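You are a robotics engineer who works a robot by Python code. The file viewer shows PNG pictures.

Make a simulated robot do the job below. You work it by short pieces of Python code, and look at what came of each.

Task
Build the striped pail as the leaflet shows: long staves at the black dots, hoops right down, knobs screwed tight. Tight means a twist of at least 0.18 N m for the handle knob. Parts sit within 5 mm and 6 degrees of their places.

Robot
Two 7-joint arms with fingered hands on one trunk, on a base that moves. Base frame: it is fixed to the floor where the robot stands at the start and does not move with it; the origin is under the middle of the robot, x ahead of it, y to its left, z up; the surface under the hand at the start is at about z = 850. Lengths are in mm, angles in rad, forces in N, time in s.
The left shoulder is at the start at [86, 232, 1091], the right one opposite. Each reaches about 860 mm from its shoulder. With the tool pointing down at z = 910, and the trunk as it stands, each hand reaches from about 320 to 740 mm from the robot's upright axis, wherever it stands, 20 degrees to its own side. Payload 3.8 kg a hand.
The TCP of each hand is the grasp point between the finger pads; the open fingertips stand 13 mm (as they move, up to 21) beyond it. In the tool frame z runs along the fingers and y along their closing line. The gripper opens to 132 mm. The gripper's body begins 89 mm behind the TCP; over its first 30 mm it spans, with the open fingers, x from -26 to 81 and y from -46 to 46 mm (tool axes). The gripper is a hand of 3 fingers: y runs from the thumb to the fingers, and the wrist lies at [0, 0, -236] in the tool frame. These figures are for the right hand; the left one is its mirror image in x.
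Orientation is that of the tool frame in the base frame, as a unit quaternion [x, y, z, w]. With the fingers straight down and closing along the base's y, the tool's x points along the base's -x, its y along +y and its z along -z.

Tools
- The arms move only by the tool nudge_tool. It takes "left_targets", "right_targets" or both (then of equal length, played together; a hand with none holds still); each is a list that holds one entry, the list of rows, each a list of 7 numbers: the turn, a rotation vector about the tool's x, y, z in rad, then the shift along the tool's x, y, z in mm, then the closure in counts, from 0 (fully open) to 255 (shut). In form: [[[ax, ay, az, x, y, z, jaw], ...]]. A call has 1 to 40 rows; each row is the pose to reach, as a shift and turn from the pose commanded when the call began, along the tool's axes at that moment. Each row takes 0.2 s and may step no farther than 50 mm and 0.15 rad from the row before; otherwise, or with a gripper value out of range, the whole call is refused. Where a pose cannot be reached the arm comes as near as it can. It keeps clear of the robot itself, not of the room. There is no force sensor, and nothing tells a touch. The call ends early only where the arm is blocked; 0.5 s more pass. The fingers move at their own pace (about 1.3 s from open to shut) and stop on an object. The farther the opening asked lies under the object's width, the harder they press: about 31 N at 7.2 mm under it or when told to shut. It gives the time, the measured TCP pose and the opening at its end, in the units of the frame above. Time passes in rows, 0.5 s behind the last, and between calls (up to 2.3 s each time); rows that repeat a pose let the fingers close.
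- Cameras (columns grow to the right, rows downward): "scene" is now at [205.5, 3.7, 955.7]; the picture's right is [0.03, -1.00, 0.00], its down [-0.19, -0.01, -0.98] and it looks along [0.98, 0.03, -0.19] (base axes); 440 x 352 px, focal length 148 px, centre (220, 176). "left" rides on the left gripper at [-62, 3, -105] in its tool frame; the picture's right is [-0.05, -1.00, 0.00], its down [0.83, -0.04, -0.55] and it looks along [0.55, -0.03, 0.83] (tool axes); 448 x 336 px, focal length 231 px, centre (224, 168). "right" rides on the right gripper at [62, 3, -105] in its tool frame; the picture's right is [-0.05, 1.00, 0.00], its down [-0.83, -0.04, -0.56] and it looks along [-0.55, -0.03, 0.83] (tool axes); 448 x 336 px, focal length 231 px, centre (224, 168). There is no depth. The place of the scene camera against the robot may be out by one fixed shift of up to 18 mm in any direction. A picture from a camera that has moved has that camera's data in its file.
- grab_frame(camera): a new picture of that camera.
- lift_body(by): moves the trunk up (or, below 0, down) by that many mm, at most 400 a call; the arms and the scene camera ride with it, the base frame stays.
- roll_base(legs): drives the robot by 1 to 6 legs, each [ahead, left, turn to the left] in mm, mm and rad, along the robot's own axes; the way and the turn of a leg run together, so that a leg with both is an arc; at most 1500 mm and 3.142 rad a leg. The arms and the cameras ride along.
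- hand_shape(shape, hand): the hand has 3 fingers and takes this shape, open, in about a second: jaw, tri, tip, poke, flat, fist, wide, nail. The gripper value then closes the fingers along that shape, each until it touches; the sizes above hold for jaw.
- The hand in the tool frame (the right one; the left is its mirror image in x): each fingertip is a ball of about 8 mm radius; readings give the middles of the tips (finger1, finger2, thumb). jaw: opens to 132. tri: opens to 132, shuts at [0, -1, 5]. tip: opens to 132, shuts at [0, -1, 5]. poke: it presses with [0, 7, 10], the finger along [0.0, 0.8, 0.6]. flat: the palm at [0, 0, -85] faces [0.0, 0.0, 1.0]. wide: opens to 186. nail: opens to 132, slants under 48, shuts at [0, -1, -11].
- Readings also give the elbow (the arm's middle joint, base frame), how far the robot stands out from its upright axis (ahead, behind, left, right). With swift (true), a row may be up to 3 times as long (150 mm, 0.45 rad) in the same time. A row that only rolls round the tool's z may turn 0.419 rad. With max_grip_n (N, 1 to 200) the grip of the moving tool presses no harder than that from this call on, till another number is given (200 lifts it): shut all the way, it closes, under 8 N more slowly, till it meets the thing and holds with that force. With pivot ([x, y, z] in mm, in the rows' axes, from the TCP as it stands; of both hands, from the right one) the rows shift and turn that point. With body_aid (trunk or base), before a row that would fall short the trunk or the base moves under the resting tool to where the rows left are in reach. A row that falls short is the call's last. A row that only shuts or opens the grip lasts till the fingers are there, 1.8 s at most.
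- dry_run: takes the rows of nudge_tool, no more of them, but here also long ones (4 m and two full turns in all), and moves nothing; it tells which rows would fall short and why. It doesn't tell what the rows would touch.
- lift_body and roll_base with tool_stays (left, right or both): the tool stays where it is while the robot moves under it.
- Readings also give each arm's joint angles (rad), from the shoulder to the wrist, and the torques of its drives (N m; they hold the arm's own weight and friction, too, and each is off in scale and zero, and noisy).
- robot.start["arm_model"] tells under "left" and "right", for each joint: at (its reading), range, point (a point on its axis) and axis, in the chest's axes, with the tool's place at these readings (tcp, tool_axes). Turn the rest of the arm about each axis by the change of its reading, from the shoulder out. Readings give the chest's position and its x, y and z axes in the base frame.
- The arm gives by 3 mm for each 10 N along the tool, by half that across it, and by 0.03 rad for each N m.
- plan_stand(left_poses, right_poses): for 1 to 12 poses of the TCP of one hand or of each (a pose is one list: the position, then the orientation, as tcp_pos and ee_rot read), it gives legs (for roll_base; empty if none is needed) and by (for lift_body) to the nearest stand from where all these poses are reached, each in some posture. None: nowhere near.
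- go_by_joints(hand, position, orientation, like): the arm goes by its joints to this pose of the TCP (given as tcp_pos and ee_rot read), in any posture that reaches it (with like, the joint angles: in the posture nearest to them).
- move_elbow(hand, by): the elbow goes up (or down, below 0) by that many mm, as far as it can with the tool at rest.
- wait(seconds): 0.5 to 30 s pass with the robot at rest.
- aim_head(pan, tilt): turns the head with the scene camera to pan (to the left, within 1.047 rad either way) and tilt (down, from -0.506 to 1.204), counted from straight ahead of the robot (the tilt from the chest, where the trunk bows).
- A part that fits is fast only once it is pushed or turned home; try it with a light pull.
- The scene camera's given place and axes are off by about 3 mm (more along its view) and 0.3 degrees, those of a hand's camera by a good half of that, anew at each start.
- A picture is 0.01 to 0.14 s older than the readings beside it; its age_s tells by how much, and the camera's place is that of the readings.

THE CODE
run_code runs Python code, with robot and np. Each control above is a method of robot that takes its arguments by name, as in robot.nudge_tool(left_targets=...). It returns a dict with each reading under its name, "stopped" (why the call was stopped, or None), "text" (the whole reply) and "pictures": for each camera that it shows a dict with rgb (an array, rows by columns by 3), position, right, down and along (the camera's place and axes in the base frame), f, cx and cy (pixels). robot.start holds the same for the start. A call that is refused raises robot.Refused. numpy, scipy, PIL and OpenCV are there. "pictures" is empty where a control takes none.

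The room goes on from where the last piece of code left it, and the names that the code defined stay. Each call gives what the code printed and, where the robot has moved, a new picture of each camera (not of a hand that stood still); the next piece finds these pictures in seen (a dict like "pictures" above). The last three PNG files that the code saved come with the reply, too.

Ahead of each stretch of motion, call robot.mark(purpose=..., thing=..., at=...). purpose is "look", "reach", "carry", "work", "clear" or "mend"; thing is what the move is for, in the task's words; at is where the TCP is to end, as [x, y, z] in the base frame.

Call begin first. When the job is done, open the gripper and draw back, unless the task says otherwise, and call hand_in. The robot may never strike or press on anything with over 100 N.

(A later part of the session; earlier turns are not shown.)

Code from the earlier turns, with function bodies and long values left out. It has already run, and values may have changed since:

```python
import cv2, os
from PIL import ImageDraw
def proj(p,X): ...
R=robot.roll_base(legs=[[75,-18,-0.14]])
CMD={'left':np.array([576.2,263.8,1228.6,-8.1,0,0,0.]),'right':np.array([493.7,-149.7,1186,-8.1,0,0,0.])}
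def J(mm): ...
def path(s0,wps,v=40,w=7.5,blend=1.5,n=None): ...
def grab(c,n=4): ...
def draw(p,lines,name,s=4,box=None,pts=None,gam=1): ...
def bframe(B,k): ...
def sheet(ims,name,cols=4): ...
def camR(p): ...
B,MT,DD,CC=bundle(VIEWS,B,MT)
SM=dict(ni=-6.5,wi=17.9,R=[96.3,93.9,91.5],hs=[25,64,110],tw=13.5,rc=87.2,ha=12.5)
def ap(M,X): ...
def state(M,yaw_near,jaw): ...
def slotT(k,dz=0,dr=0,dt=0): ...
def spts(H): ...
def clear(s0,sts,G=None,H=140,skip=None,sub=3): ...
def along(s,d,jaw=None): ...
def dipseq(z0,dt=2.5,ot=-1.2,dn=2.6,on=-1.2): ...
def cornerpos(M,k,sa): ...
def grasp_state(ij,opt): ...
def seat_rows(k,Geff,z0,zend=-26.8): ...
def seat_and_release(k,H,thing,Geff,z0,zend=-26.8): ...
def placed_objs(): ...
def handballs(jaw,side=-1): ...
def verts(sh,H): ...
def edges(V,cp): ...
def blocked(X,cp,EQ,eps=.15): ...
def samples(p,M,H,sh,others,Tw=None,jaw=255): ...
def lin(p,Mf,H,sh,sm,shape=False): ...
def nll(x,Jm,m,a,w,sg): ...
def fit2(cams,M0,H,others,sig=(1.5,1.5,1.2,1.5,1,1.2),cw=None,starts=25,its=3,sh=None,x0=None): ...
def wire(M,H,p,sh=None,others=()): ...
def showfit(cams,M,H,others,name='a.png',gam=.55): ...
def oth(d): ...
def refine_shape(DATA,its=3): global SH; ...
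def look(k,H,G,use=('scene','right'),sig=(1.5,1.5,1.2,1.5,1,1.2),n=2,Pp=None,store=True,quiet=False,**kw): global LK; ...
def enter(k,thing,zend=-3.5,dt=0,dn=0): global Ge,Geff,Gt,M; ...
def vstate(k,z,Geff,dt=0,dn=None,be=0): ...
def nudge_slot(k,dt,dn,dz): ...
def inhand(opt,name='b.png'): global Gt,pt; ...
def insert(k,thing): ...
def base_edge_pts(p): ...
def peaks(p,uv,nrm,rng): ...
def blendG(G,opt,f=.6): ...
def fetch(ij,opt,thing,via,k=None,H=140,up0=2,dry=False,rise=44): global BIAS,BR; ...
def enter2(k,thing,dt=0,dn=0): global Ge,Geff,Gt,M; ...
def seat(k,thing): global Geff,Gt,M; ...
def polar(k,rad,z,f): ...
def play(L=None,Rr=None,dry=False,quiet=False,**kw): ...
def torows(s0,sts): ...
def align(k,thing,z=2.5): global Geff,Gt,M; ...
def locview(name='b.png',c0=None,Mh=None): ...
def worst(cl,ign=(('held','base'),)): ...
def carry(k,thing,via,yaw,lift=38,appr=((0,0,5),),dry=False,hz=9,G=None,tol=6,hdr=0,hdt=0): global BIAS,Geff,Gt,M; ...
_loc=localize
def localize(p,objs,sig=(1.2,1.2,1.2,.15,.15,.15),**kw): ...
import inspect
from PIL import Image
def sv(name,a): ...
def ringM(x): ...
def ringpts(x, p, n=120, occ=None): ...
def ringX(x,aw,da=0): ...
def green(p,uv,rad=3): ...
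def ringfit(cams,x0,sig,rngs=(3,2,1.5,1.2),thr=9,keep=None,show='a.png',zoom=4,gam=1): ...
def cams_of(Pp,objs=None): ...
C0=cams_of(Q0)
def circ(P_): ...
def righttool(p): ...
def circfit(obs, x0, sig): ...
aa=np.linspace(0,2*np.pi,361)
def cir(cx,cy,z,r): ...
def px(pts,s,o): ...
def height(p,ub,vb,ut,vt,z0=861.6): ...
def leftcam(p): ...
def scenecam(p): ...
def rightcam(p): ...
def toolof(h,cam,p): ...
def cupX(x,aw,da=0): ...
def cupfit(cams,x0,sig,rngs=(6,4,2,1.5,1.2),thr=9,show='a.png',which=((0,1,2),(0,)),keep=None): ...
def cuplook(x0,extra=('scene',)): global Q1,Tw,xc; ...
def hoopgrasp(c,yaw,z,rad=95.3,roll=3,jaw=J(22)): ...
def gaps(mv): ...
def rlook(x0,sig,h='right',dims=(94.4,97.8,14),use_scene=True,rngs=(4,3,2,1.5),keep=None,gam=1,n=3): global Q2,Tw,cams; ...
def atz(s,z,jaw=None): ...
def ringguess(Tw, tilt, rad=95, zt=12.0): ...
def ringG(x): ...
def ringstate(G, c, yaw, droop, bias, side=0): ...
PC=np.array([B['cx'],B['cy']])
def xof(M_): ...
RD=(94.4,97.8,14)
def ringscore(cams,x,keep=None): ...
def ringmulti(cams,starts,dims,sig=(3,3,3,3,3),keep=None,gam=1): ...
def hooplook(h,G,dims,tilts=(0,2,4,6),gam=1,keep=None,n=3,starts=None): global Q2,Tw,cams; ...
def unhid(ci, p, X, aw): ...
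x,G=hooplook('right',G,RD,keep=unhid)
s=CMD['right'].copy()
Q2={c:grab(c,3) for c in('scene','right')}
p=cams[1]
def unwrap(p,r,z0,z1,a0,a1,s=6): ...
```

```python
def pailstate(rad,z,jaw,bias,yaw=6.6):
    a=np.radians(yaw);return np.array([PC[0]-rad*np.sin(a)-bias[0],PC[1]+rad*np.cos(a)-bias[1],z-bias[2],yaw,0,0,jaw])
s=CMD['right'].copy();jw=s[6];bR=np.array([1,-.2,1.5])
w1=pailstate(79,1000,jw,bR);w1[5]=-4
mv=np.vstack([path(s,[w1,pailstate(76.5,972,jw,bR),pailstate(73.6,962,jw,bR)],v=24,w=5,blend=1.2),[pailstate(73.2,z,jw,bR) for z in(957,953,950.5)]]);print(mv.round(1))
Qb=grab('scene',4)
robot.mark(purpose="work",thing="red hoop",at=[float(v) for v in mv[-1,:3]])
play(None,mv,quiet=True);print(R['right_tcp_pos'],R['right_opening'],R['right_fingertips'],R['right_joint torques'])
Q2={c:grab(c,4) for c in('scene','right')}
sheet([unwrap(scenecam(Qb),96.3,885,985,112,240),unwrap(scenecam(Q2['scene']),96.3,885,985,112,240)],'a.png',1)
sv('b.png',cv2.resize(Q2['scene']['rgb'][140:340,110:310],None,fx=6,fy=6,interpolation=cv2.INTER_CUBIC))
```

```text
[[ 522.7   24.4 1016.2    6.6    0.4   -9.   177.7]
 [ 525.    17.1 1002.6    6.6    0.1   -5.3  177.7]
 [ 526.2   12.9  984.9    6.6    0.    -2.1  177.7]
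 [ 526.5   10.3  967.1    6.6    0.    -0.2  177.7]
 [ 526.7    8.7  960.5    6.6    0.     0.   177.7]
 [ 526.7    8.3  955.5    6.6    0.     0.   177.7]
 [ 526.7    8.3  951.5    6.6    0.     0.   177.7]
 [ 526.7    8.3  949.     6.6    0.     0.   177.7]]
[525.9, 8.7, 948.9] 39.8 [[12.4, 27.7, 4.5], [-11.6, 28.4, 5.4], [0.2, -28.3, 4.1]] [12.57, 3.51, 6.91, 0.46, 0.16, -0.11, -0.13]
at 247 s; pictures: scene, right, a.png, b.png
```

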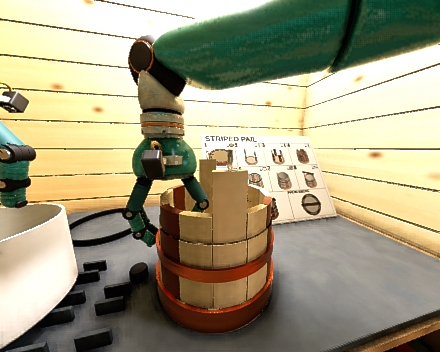

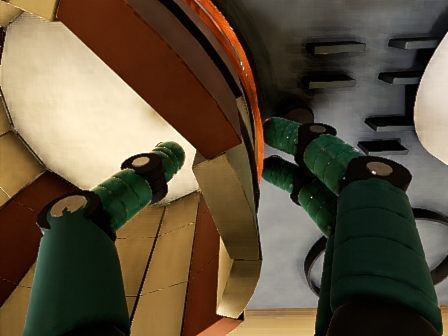

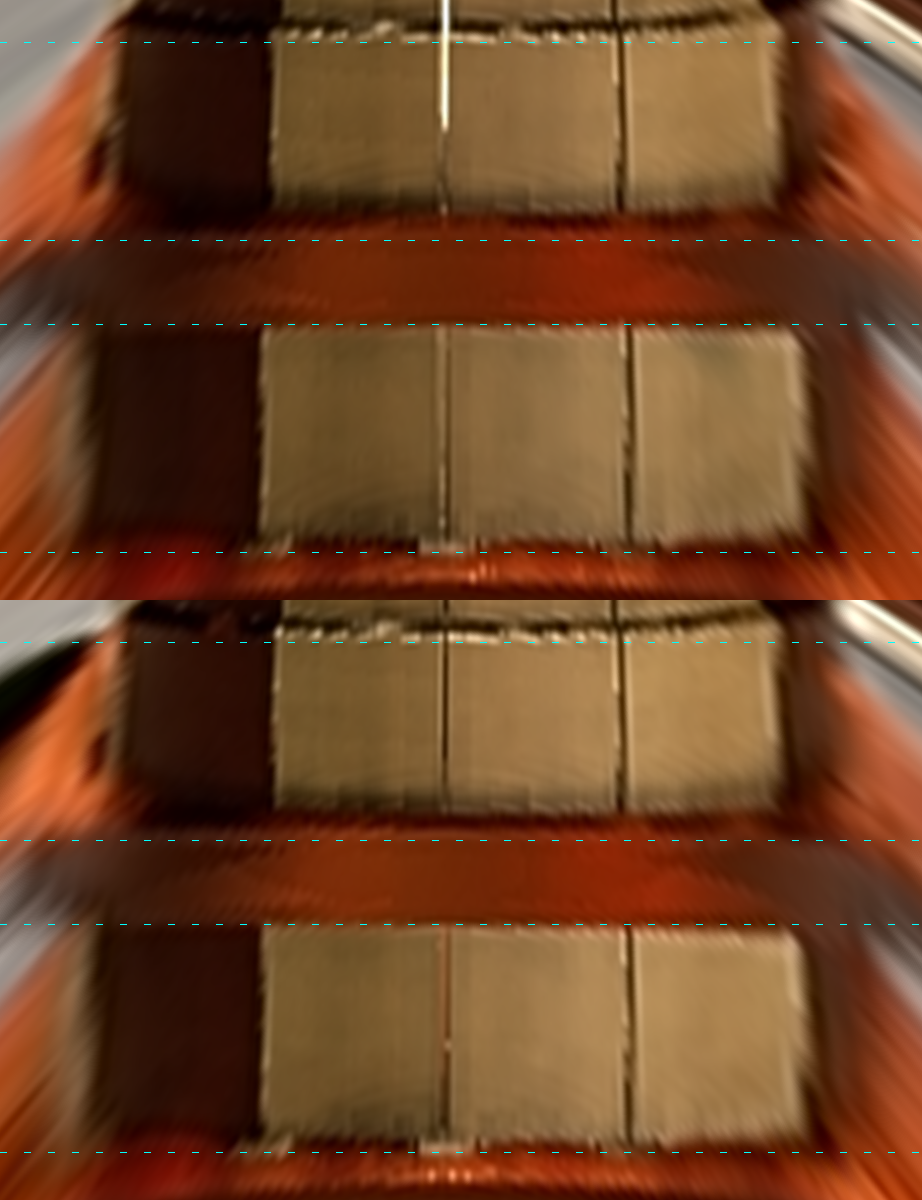

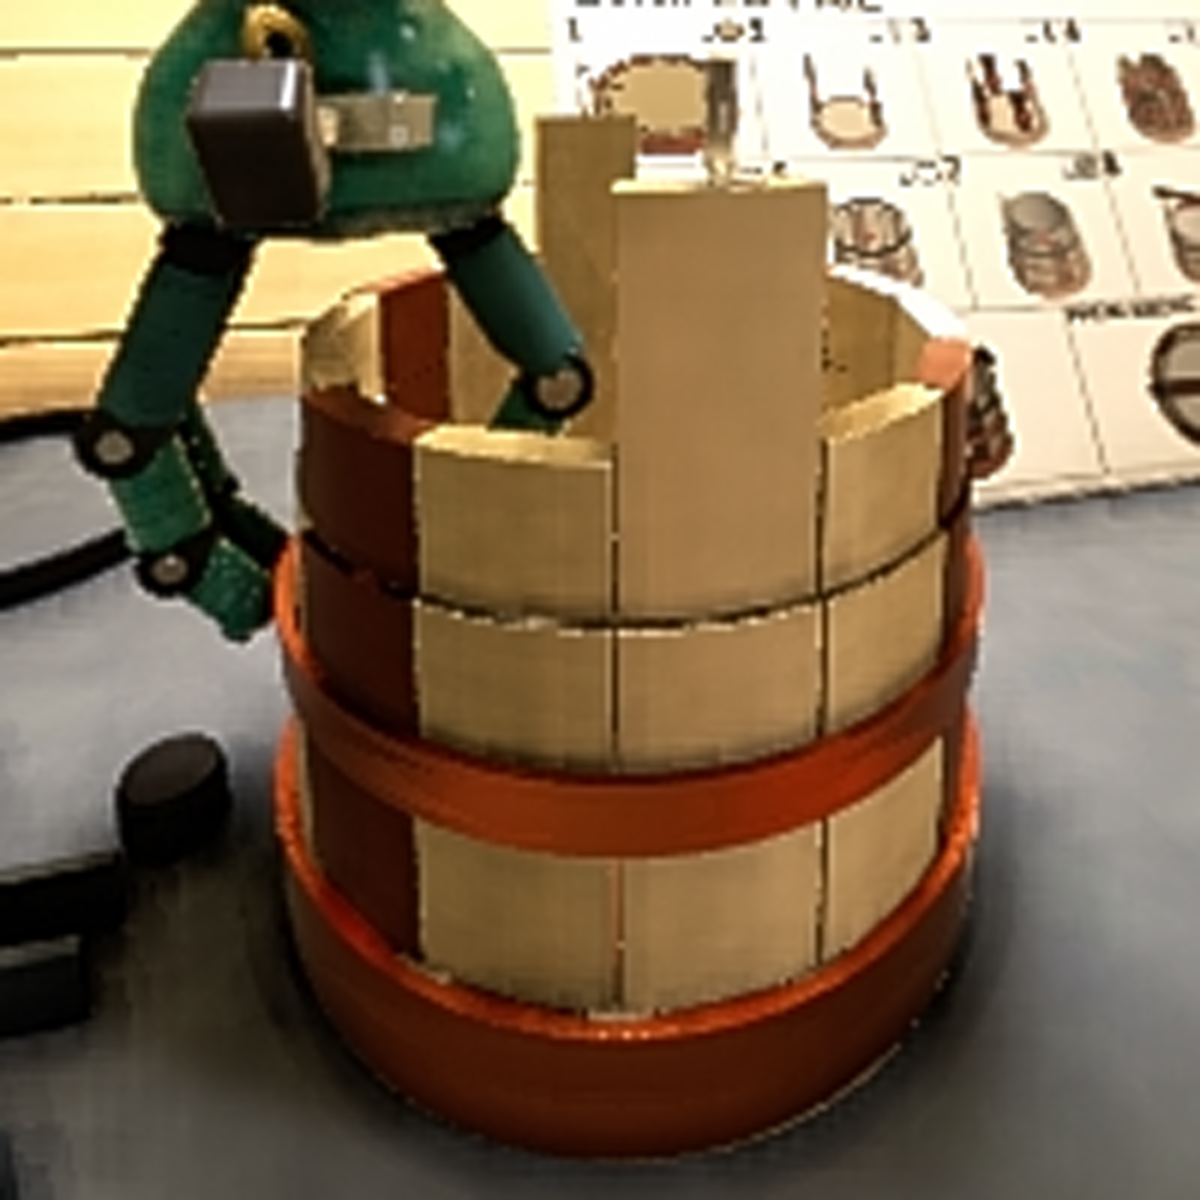

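```python
ch,d,e=_loc(rightcam(Q2['right']),placed_objs(),sig=(1.2,1.2,1.2,.15,.15,.15));print(d,len(e));Tw=toolof('right',ch,Q2['right']);print(state(Tw,6,0)-CMD['right'])
tips=ap(Tw,R['right_fingertips']);print(tips,np.linalg.norm(tips[:,:2]-PC,axis=1))
def ball(p,c,r):
    d=c-p['position'];d/=np.linalg.norm(d);u=np.cross(d,[1,0,0.]);u/=np.linalg.norm(u);v=np.cross(d,u);return c+r*(np.cos(aa)[:,None]*u+np.sin(aa)[:,None]*v)
half=lambda X:X[(X[:,1]>PC[1]+40)&((X-ch['position'])@ch['along']>20)]
draw(ch,[(half(cir(*PC,945,97.8)),(255,255,0)),(half(cir(*PC,978,93.9)),(0,255,255)),(half(cir(*PC,1009,91.5)),(0,255,0))]+[ball(ch,c,8) for c in tips],'a.png',7,(140,90,330,230),gam=.6)
cs_=scenecam(Q2['scene']);draw(cs_,[(cir(*PC,945,97.8),(255,255,0))]+[ball(cs_,c,8) for c in tips],'b.png',16,(120,205,180,265),gam=.6)
```

```text
[ 0.52  0.05  1.35 -0.02 -0.05  0.01] 22
[   0.4     0.47    1.07    0.21    0.01   -0.1  -177.73]
[[511.51  34.78 945.52]
 [535.25  38.32 944.62]
 [530.26 -19.38 946.01]] [102.41 102.95  45.63]
at 247 s; pictures: a.png, b.png
```

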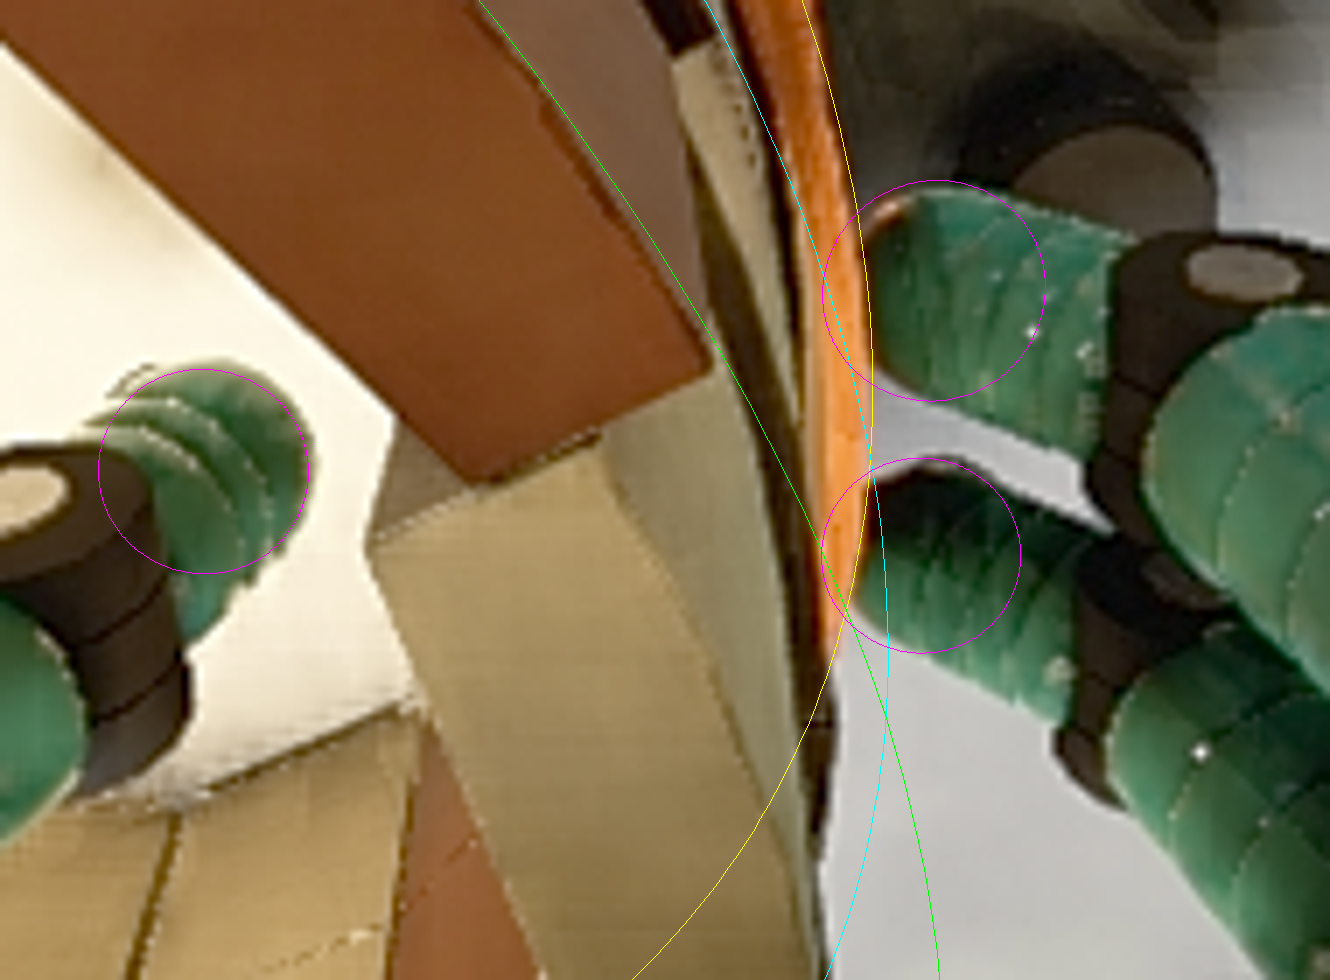

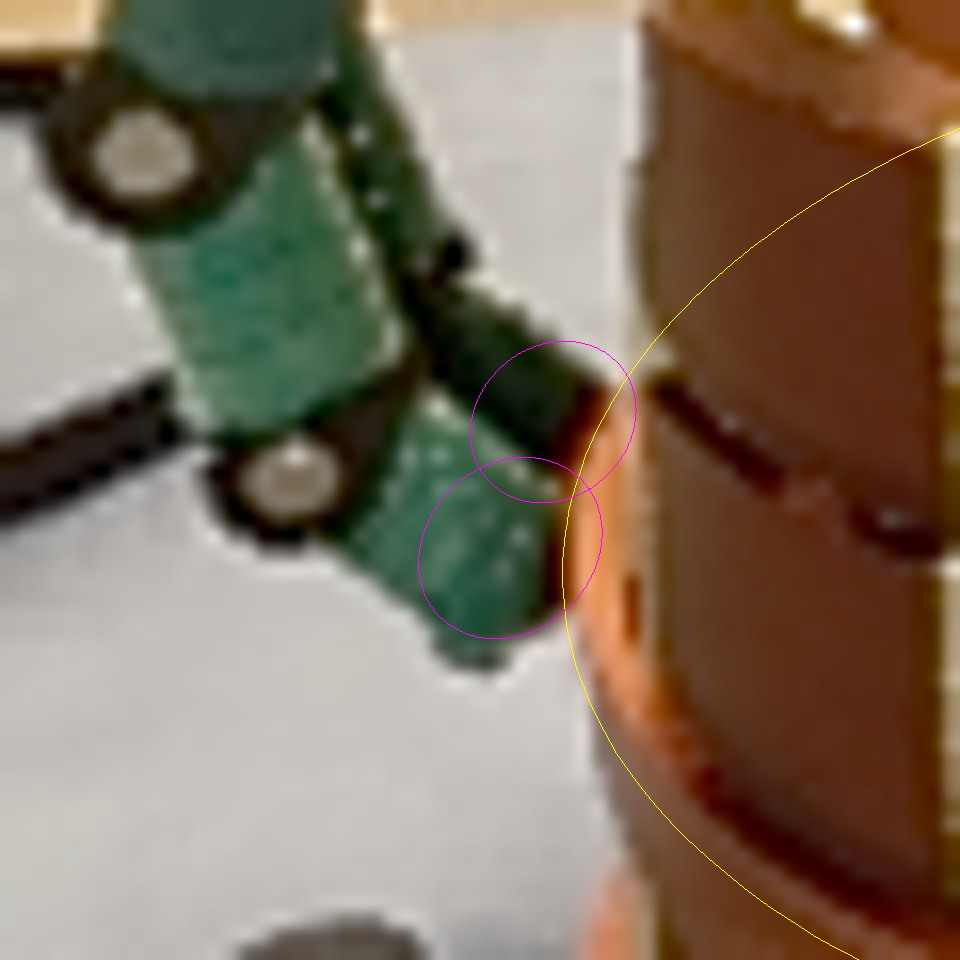

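```python
bR=np.array([.5,.4,1.1])
mv=np.array([pailstate(r_,z,jw,bR) for r_,z in((73.6,957),(71,962),(68.8,959),(68.6,954),(68.6,950),(68.6,947.5))])
robot.mark(purpose="work",thing="red hoop",at=[float(v) for v in mv[-1,:3]])
play(None,mv,quiet=True);print(mv[-1],R['right_tcp_pos'],R['right_opening'],R['right_fingertips'],R['right_joint torques'])
Q2={c:grab(c,4) for c in('scene','right')}
sheet([unwrap(scenecam(Qb),96.3,885,985,112,240),unwrap(scenecam(Q2['scene']),96.3,885,985,112,240)],'a.png',1)
ch,d,e=_loc(rightcam(Q2['right']),placed_objs(),sig=(1.2,1.2,1.2,.15,.15,.15));Tw=toolof('right',ch,Q2['right']);tips=ap(Tw,R['right_fingertips']);print(tips,np.linalg.norm(tips[:,:2]-PC,axis=1))
cs_=scenecam(Q2['scene']);draw(cs_,[(cir(*PC,945,97.8),(255,255,0))]+[ball(cs_,c,8) for c in tips],'b.png',12,(120,205,180,265),gam=.6)
```

```text
[527.73   3.12 946.4    6.6    0.     0.   177.73] [527.1, 4.4, 946.6] 41.3 [[11.3, 29.3, 5.1], [-11.8, 30.1, 5.0], [0.2, -28.3, 4.1]] [11.91, 4.73, 5.48, -0.05, -0.04, -0.59, -0.13]
[[513.31  32.8  942.61]
 [536.15  36.34 942.81]
 [531.19 -23.07 943.31]] [100.07 100.97  41.85]
at 249 s; pictures: scene, right, a.png, b.png
```

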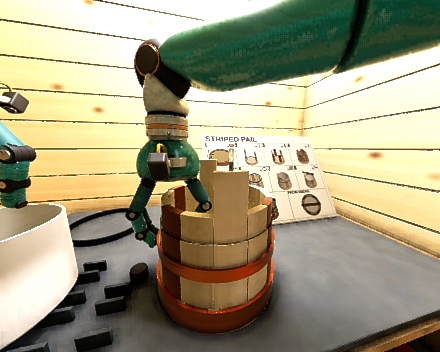

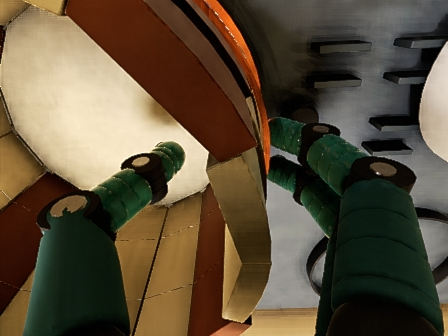

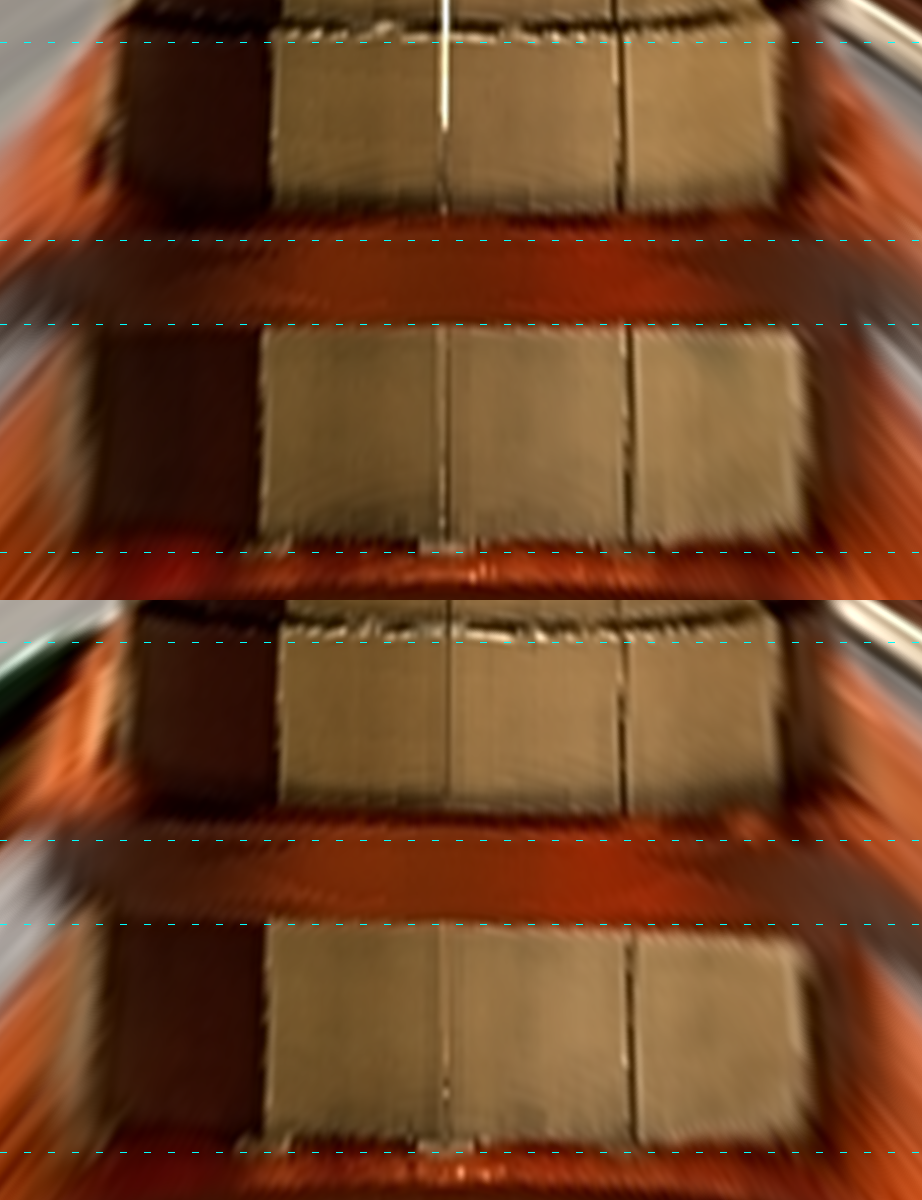

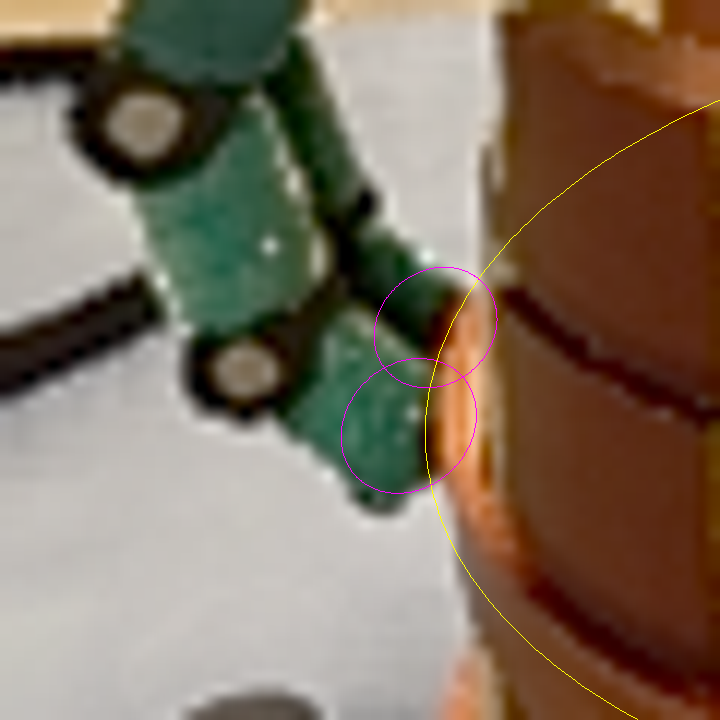

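```python
s=CMD['right'].copy()
w1=pailstate(78,950,jw,bR);w2=pailstate(80,975,jw,bR);w3=pailstate(78,1035,jw,bR)
end=np.array([552,-218,1075,97,0,0,0])
mv=np.vstack([[w1],path(w1,[w2,w3,[536,-60,1062,40,0,0,jw],[548,-185,1075,85,0,0,J(95)],end],v=36,w=8.2,blend=1.5)])
def clearR(s0,sts):
    global handballs
    hb=handballs;handballs=lambda j:hb(j,1)
    try: return clear(s0,sts)
    finally: handballs=hb
BIAS=bR;print(mv.round(),clearR(w1,mv[1:]),gaps(mv))
if worst(clearR(w1,mv[1:]))>3:
    robot.mark(purpose="clear",thing="red hoop",at=[float(v) for v in end[:3]])
    play(None,mv,quiet=True);print(R['right_tcp_pos'],R['right_joint angles'])
    Q2={c:grab(c,4) for c in('scene','right')}
    sheet([unwrap(scenecam(Qb),96.3,885,985,112,240),unwrap(scenecam(Q2['scene']),96.3,885,985,112,240)],'a.png',1)
    sv('b.png',cv2.resize(Q2['right']['rgb'],None,fx=3,fy=3,interpolation=cv2.INTER_CUBIC))
```

```text
[[ 527.   12.  949.    7.    0.    0.  178.]
 [ 527.   13.  960.    7.    0.    0.  178.]
 [ 526.   14.  990.    7.    0.    0.  178.]
 [ 527.   11. 1022.    7.    0.    0.  178.]
 [ 528.    0. 1039.   12.    0.    0.  178.]
 [ 530.  -17. 1045.   20.    0.    0.  178.]
 [ 533.  -34. 1052.   28.    0.    0.  178.]
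 [ 535.  -51. 1058.   36.    0.    0.  177.]
 [ 537.  -70. 1063.   43.    0.    0.  169.]
 [ 539.  -91. 1065.   51.    0.    0.  151.]
 [ 541. -113. 1067.   59.    0.    0.  133.]
 [ 543. -135. 1070.   67.    0.    0.  114.]
 [ 545. -156. 1072.   75.    0.    0.   96.]
 [ 547. -178. 1074.   82.    0.    0.   76.]
 [ 549. -197. 1075.   89.    0.    0.   46.]
 [ 551. -212. 1075.   95.    0.    0.   12.]
 [ 552. -218. 1075.   97.    0.    0.    0.]] {('hand', 'slot11'): (4.7, 1.7), ('hand', 'slot10'): (4.8, 1.7)} [252, 252, 253, 252, 243, 228, 214, 200, 185, 168, 152, 137, 122, 109, 98, 90, 87]
[552.7, -218.7, 1074.5] [1.716, 0.843, -1.155, 1.463, 1.712, -1.749, -2.402]
at 253 s; pictures: scene, right, a.png, b.png
```

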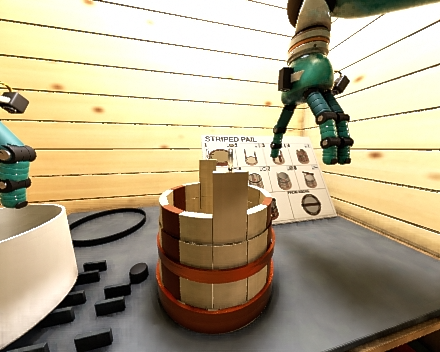

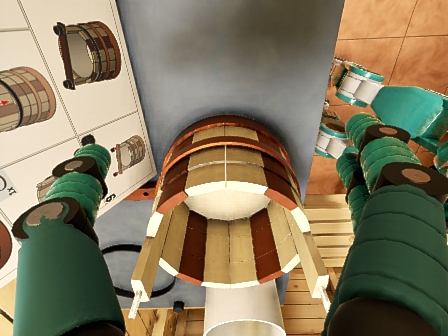

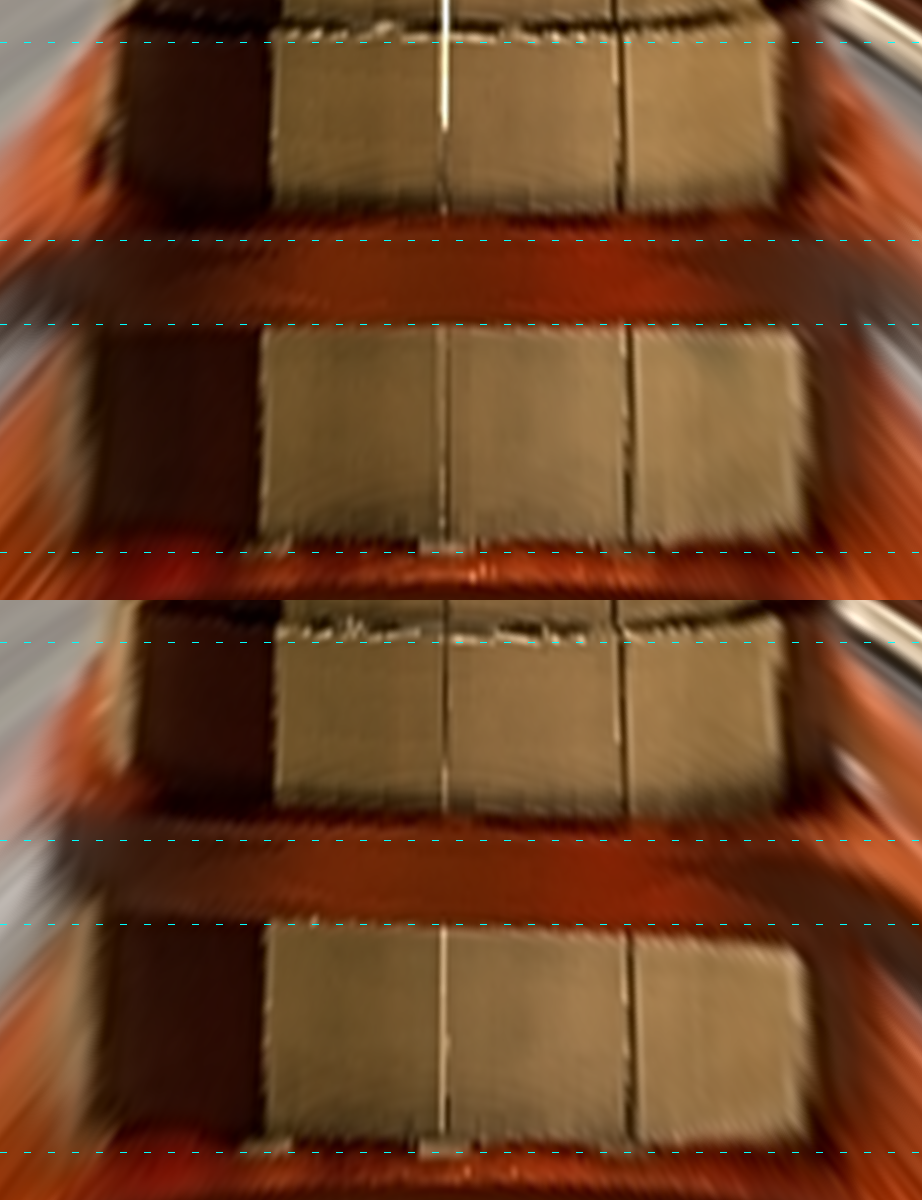

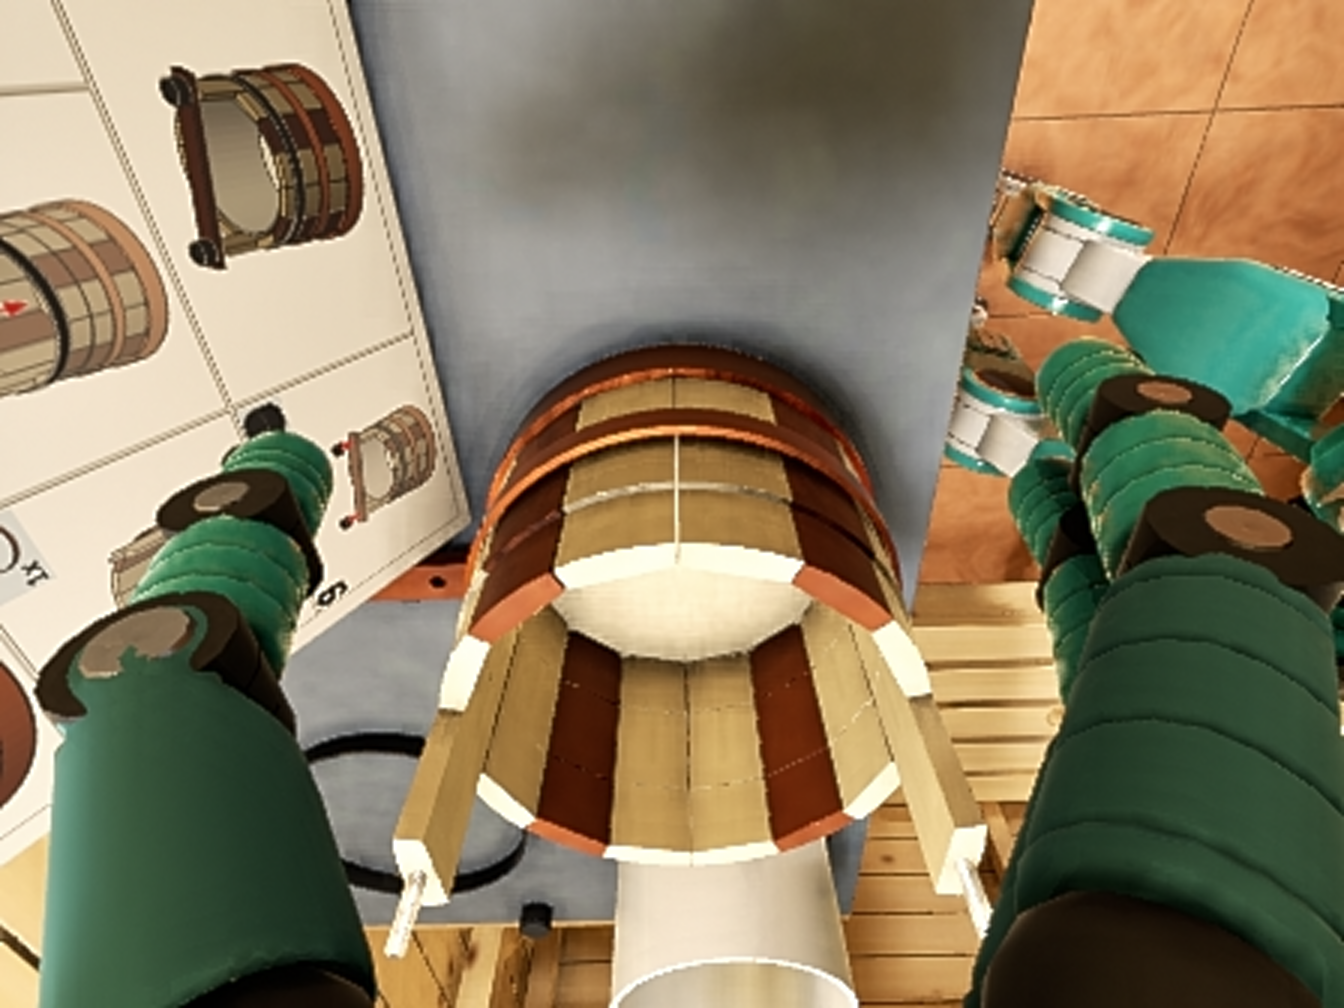

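```python
RC=None
cr_,d,e=_loc(rightcam(Q2['right']),placed_objs(),sig=(1.2,1.2,1.2,.15,.15,.15));print(d,len(e));cs_=scenecam(Q2['scene'])
def outerkeep(ci,p,X,aw):
    d=np.array(p['position'])[:2]-PC;u=(X[:,:2]-PC);c=(u@d)/np.linalg.norm(u,axis=1)/np.linalg.norm(d)
    return (aw[:,1]!=3)&(c>.3)&unhid(ci,p,X,aw)
x=ringfit([cr_,cs_],[PC[0],PC[1]-1.5,931,0,0,*RD],[2,2,2,1,1,.01,.01,.01],rngs=(1.5,1.2,1.2),keep=outerkeep,show=None)
near=lambda X,p:X[((X[:,:2]-PC)@(np.array(p['position'])[:2]-PC)>-1500)]
def arc(c,z,r,p,w=100):
    a0=np.arctan2(*(np.array(p['position'])[:2]-PC)[::-1]);a=a0+np.radians(np.linspace(-w,w,100));return np.c_[c[0]+r*np.cos(a),c[1]+r*np.sin(a),np.full(100,z)]
L=lambda p:[(arc(x,931,97.8,p,70),(255,0,255)),(arc(x,945,97.8,p),(255,255,0)),(arc(PC,978,93.9,p,70),(0,255,255)),(cir(*PC,1009,91.5),(0,255,0)),(arc(PC,893,100.7,p,70),(0,255,0)),(cir(*PC,1059,91.5)[(np.abs((cir(*PC,1059,91.5)[:,:2]-PC)@bframe(B,0)[1][:2])>88.5)&(np.cos(aa)>0)][np.argsort(np.sin(aa)[(np.abs((cir(*PC,1059,91.5)[:,:2]-PC)@bframe(B,0)[1][:2])>88.5)&(np.cos(aa)>0)])],(0,255,0)),(cir(*PC,1059,91.5)[174:200],(0,255,0))]
draw(cr_,L(cr_),'a.png',6,(118,105,340,325));draw(cs_,L(cs_),'b.png',8,(145,150,290,310))
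```

```text
[-0.06  0.76  0.9   0.13  0.01 -0.  ] 23
ring [536.39 -66.86 932.03  -0.84  -0.23  94.4   97.8   14.  ] n [122, 98] mad px 0.3
at 253 s; pictures: a.png, b.png
```

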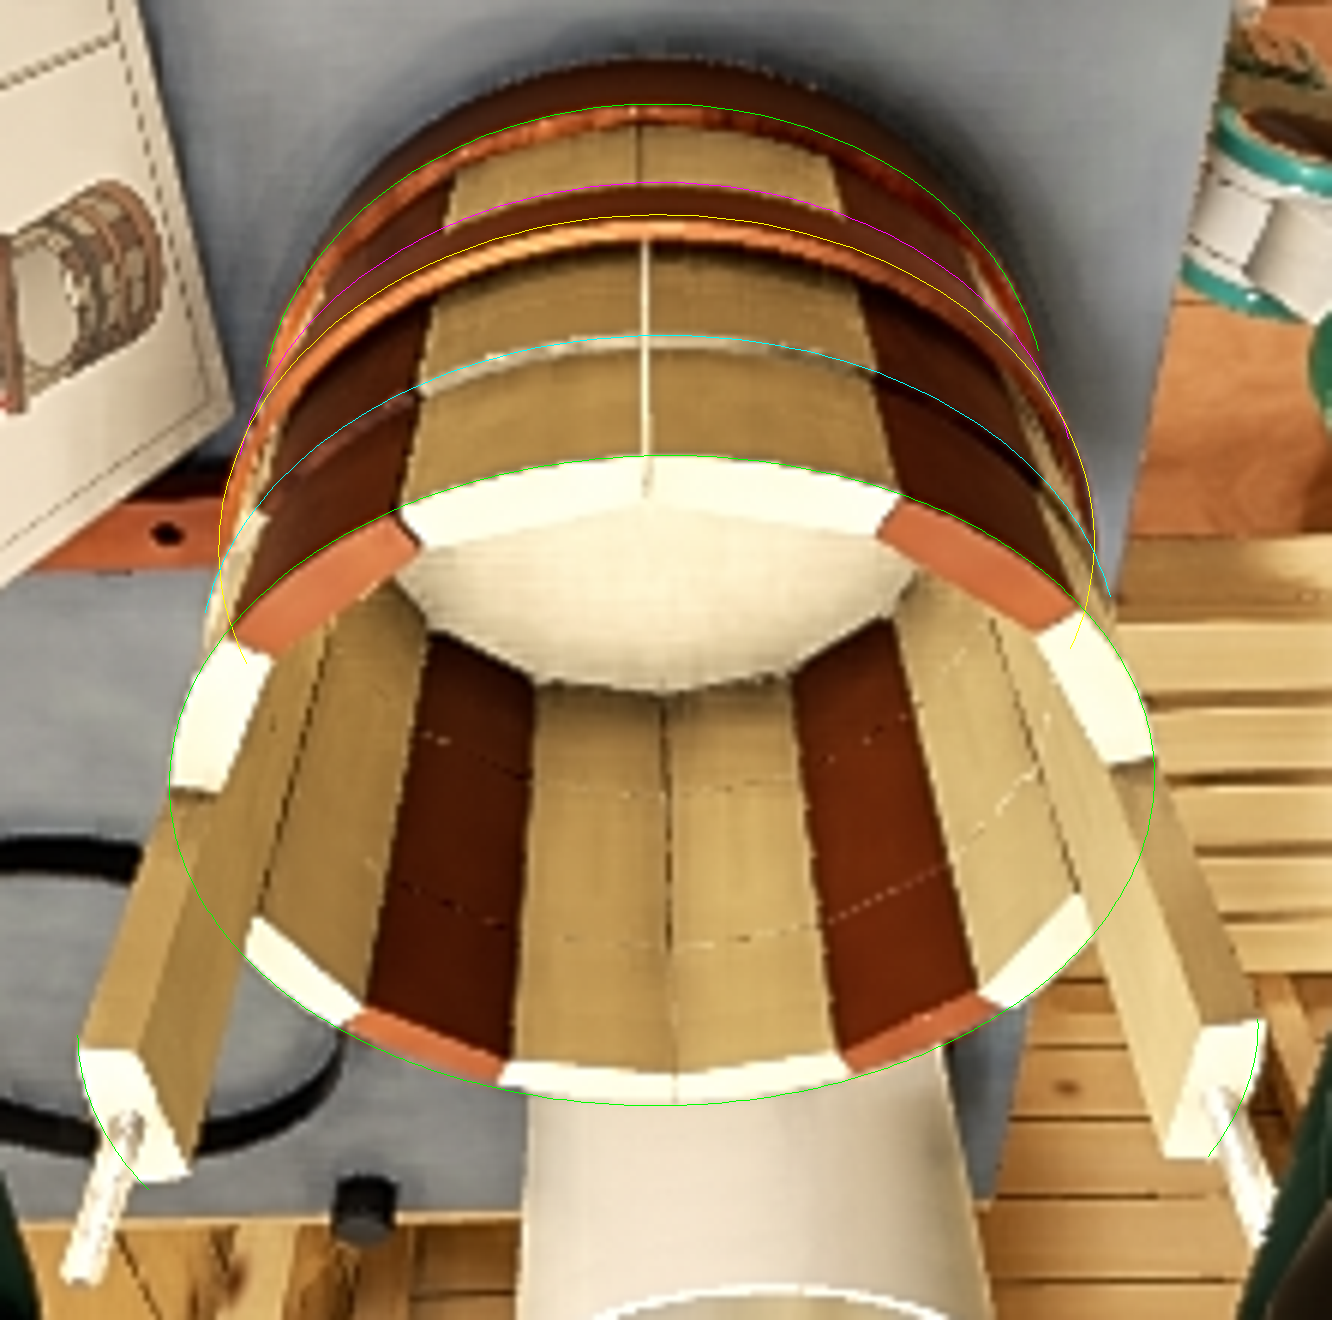

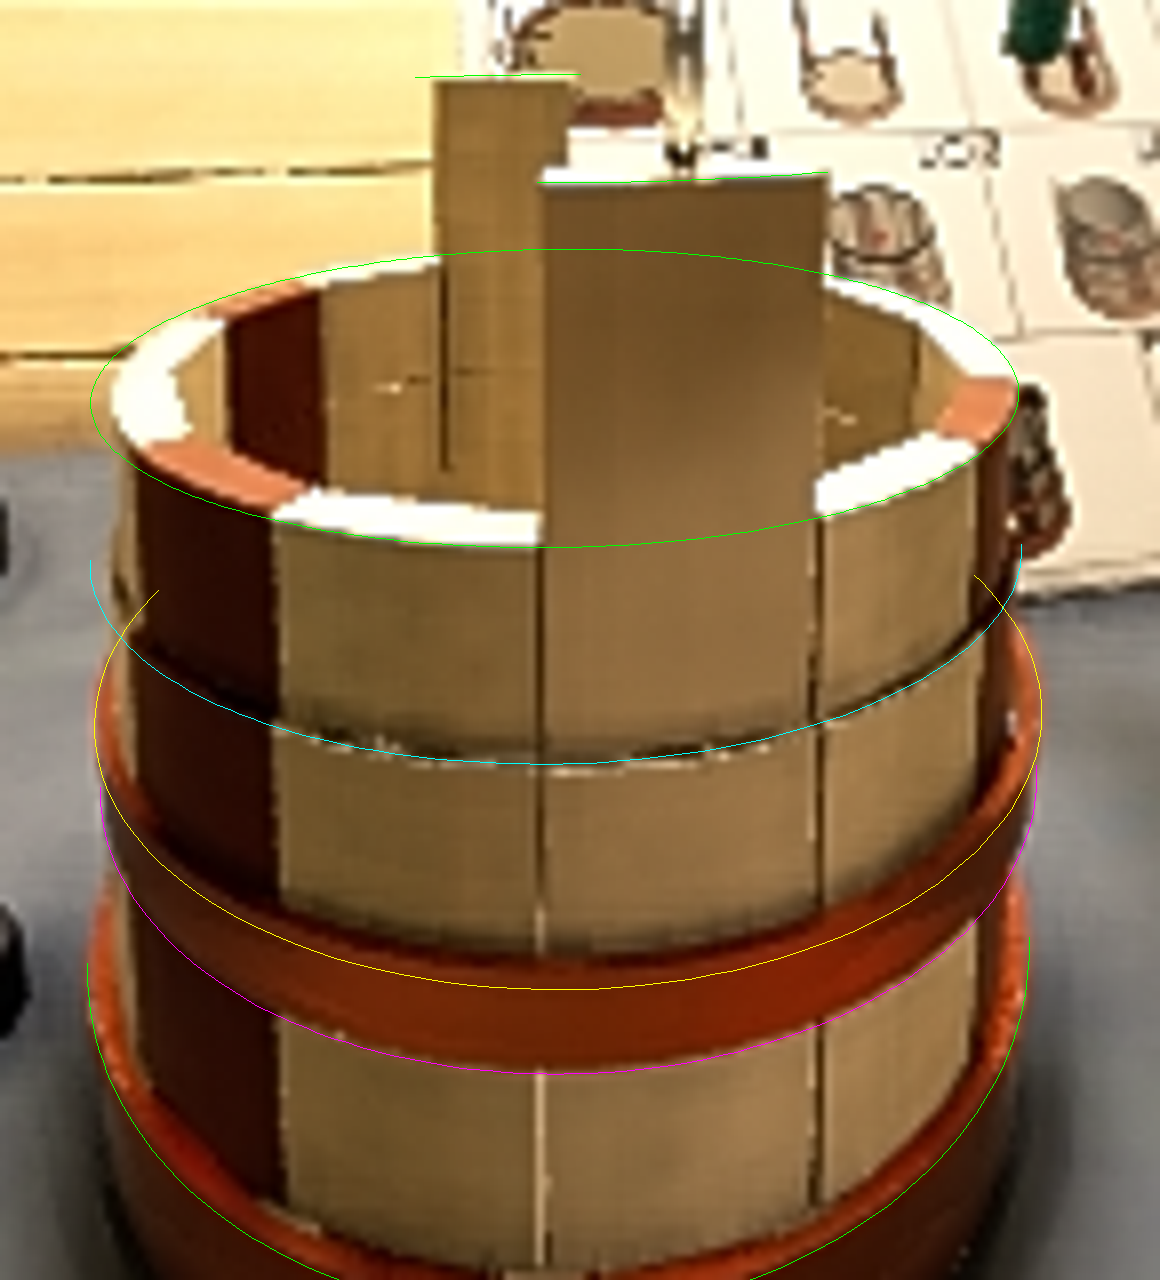

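```python
RCAM=(np.array(cr_['position']),camR(cr_));QR0=Q2['right']
s=CMD['left'].copy();g=hoopgrasp([724.1,228.5],25,897,rad=93,jaw=J(38));g[:3]-=[1.5,0,1]
mv=path(s,[[570,255,1028,8,0,1,J(50)],g+[-8,-3,62,-2,0,0,0],g],v=36,w=8,blend=1.8);BIAS=np.array([1,0,1.]);print(mv.round(),clear(s,mv))
if worst(clear(s,mv))>8:
    robot.mark(purpose="reach",thing="black hoop",at=[float(v) for v in g[:3]])
    play(mv,quiet=True);print(R['left_tcp_pos'],R['left_opening'],R['left_fingertips'],R['left_joint angles'],R['left_joint torques'])
    Q2={c:grab(c,4) for c in('scene','left')};cl_=leftcam(Q2['left']);Tw=toolof('left',cl_,Q2['left']);print((state(Tw,25,0)-CMD['left'])[:6])
    x=ringfit([cl_,scenecam(Q2['scene'])],[724.1,228.5,861.6,0,0,92.2,95.4,14],[3,3,1,.2,.2,1,1,.3],rngs=(5,3,2,1.5),gam=.6);print('in tool',ap(np.linalg.inv(Tw),x[:3]))
```

```text
[[ 494.  219. 1030.    1.    0.    0.  124.]
 [ 521.  232. 1029.    3.    0.    0.  136.]
 [ 553.  247. 1028.    6.    0.    1.  150.]
 [ 583.  262. 1018.   10.    0.    1.  161.]
 [ 611.  276. 1001.   14.    0.    2.  167.]
 [ 638.  290.  983.   18.    0.    2.  173.]
 [ 663.  304.  963.   21.    0.    3.  179.]
 [ 678.  311.  935.   24.    0.    3.  181.]
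 [ 682.  312.  906.   25.    0.    3.  182.]
 [ 683.  313.  896.   25.    0.    3.  182.]] {}
[683.3, 312.8, 894.5] 37.5 [[-11.4, 26.8, 5.3], [12.7, 27.1, 5.3], [-0.2, -27.7, 4.3]] [1.562, 1.1, -1.717, 1.063, -1.272, 1.267, -0.768] [23.72, 5.34, 5.45, -4.25, -0.19, -0.1, 0.08]
[ 1.15 -1.41 -0.25 -0.34  0.31 -0.13]
ring [727.36 227.16 867.46   1.1   -4.41  95.6   95.54  13.86] n [48, 86] mad px 0.21
in tool [ -3.69 -95.74  23.54]
at 255 s; pictures: scene, right, left, a.png
```

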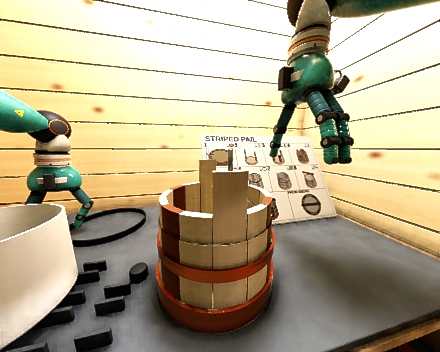

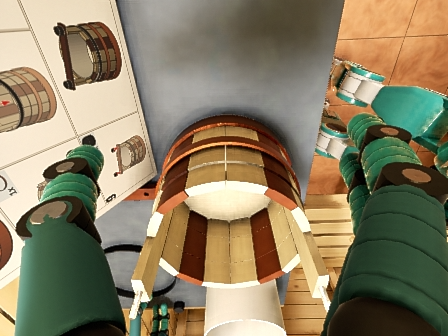

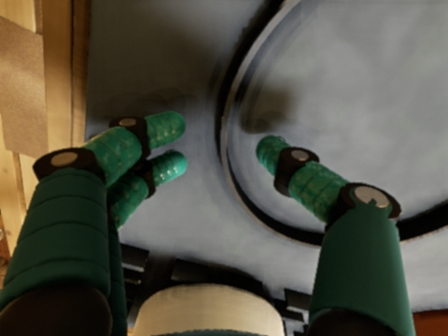

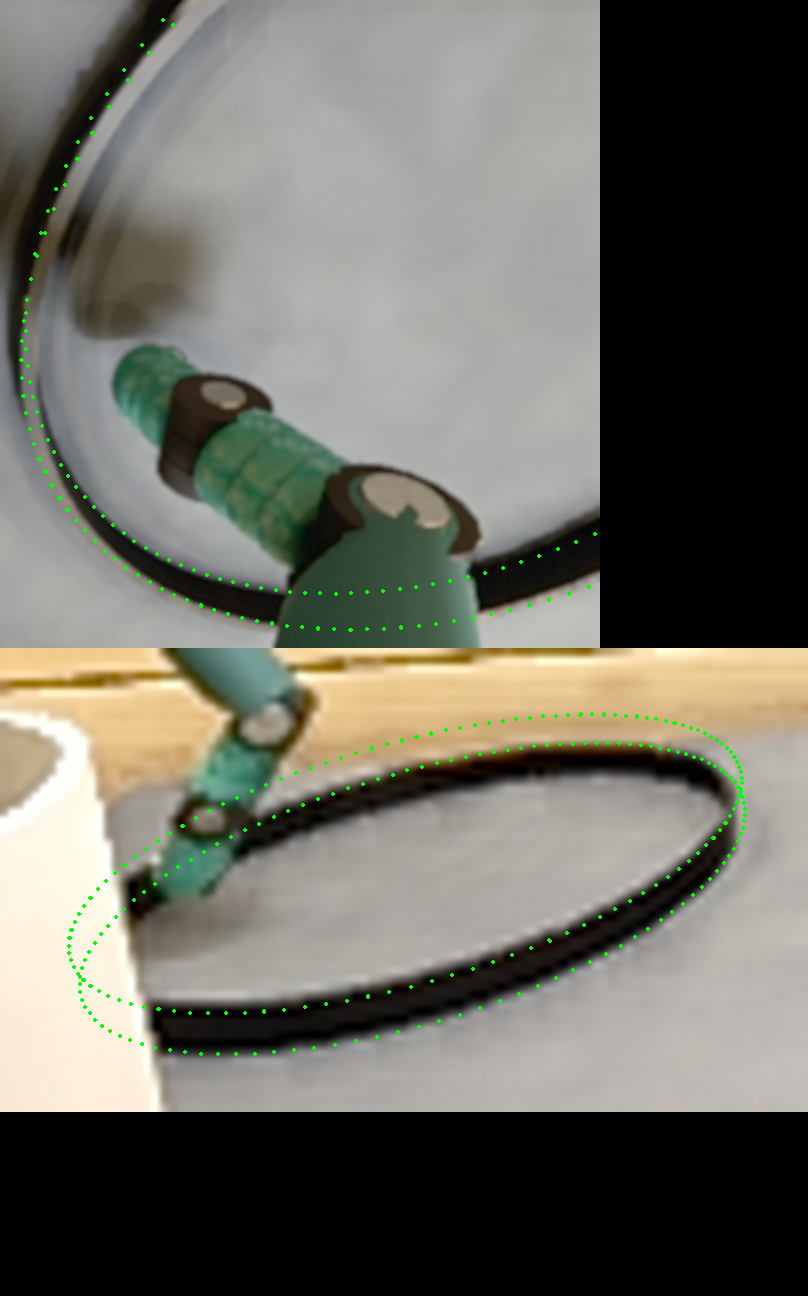

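```python
src=inspect.getsource(ringfit).replace("np.concatenate([((proj(p,ringX(xx,aw))-e)*nr).sum(1)/.4 for p,aw,e,nr in S_ if len(aw)]+[d])","np.concatenate([rob(((proj(p,ringX(xx,aw))-e)*nr).sum(1)/.4) for p,aw,e,nr in S_ if len(aw)]+[d*2])").replace(",loss='soft_l1'","")
def rob(r): return np.sign(r)*np.sqrt(2*np.log1p(r*r/2))
exec(src)
obs=[(cl_,px([(185,0),(90,120),(25,300),(45,480),(130,590),(240,622)],2.6,(0,0))*0+np.array([(288,0),(250,48),(222,120),(232,185),(268,228),(310,243)]),lambda x:cir(x[0],x[1],875.6,95.4))]
x=circfit(obs,[724.1,228.5],[5,5]);print(x)
x=ringfit([cl_,scenecam(Q2['scene'])],[*x,861.6,0,0,92.2,95.4,14],[3,3,1,.2,.2,1,1,.3],rngs=(2,1.5,1.2),gam=.6,keep=lambda ci,p,X,aw:(proj(p,X)[:,0]>74)|(ci==0));print('in tool',ap(np.linalg.inv(Tw),x[:3]))
```

```text
[-0.6  0.2  1.3 -0.8  0.2 -1.9]
[726.69 226.55]
ring [724.27 227.09 861.94   0.11   0.09  91.45  94.81  13.92] n [97, 84] mad px 0.19
in tool [ -0.83 -94.8   29.11]
at 255 s; pictures: a.png
```

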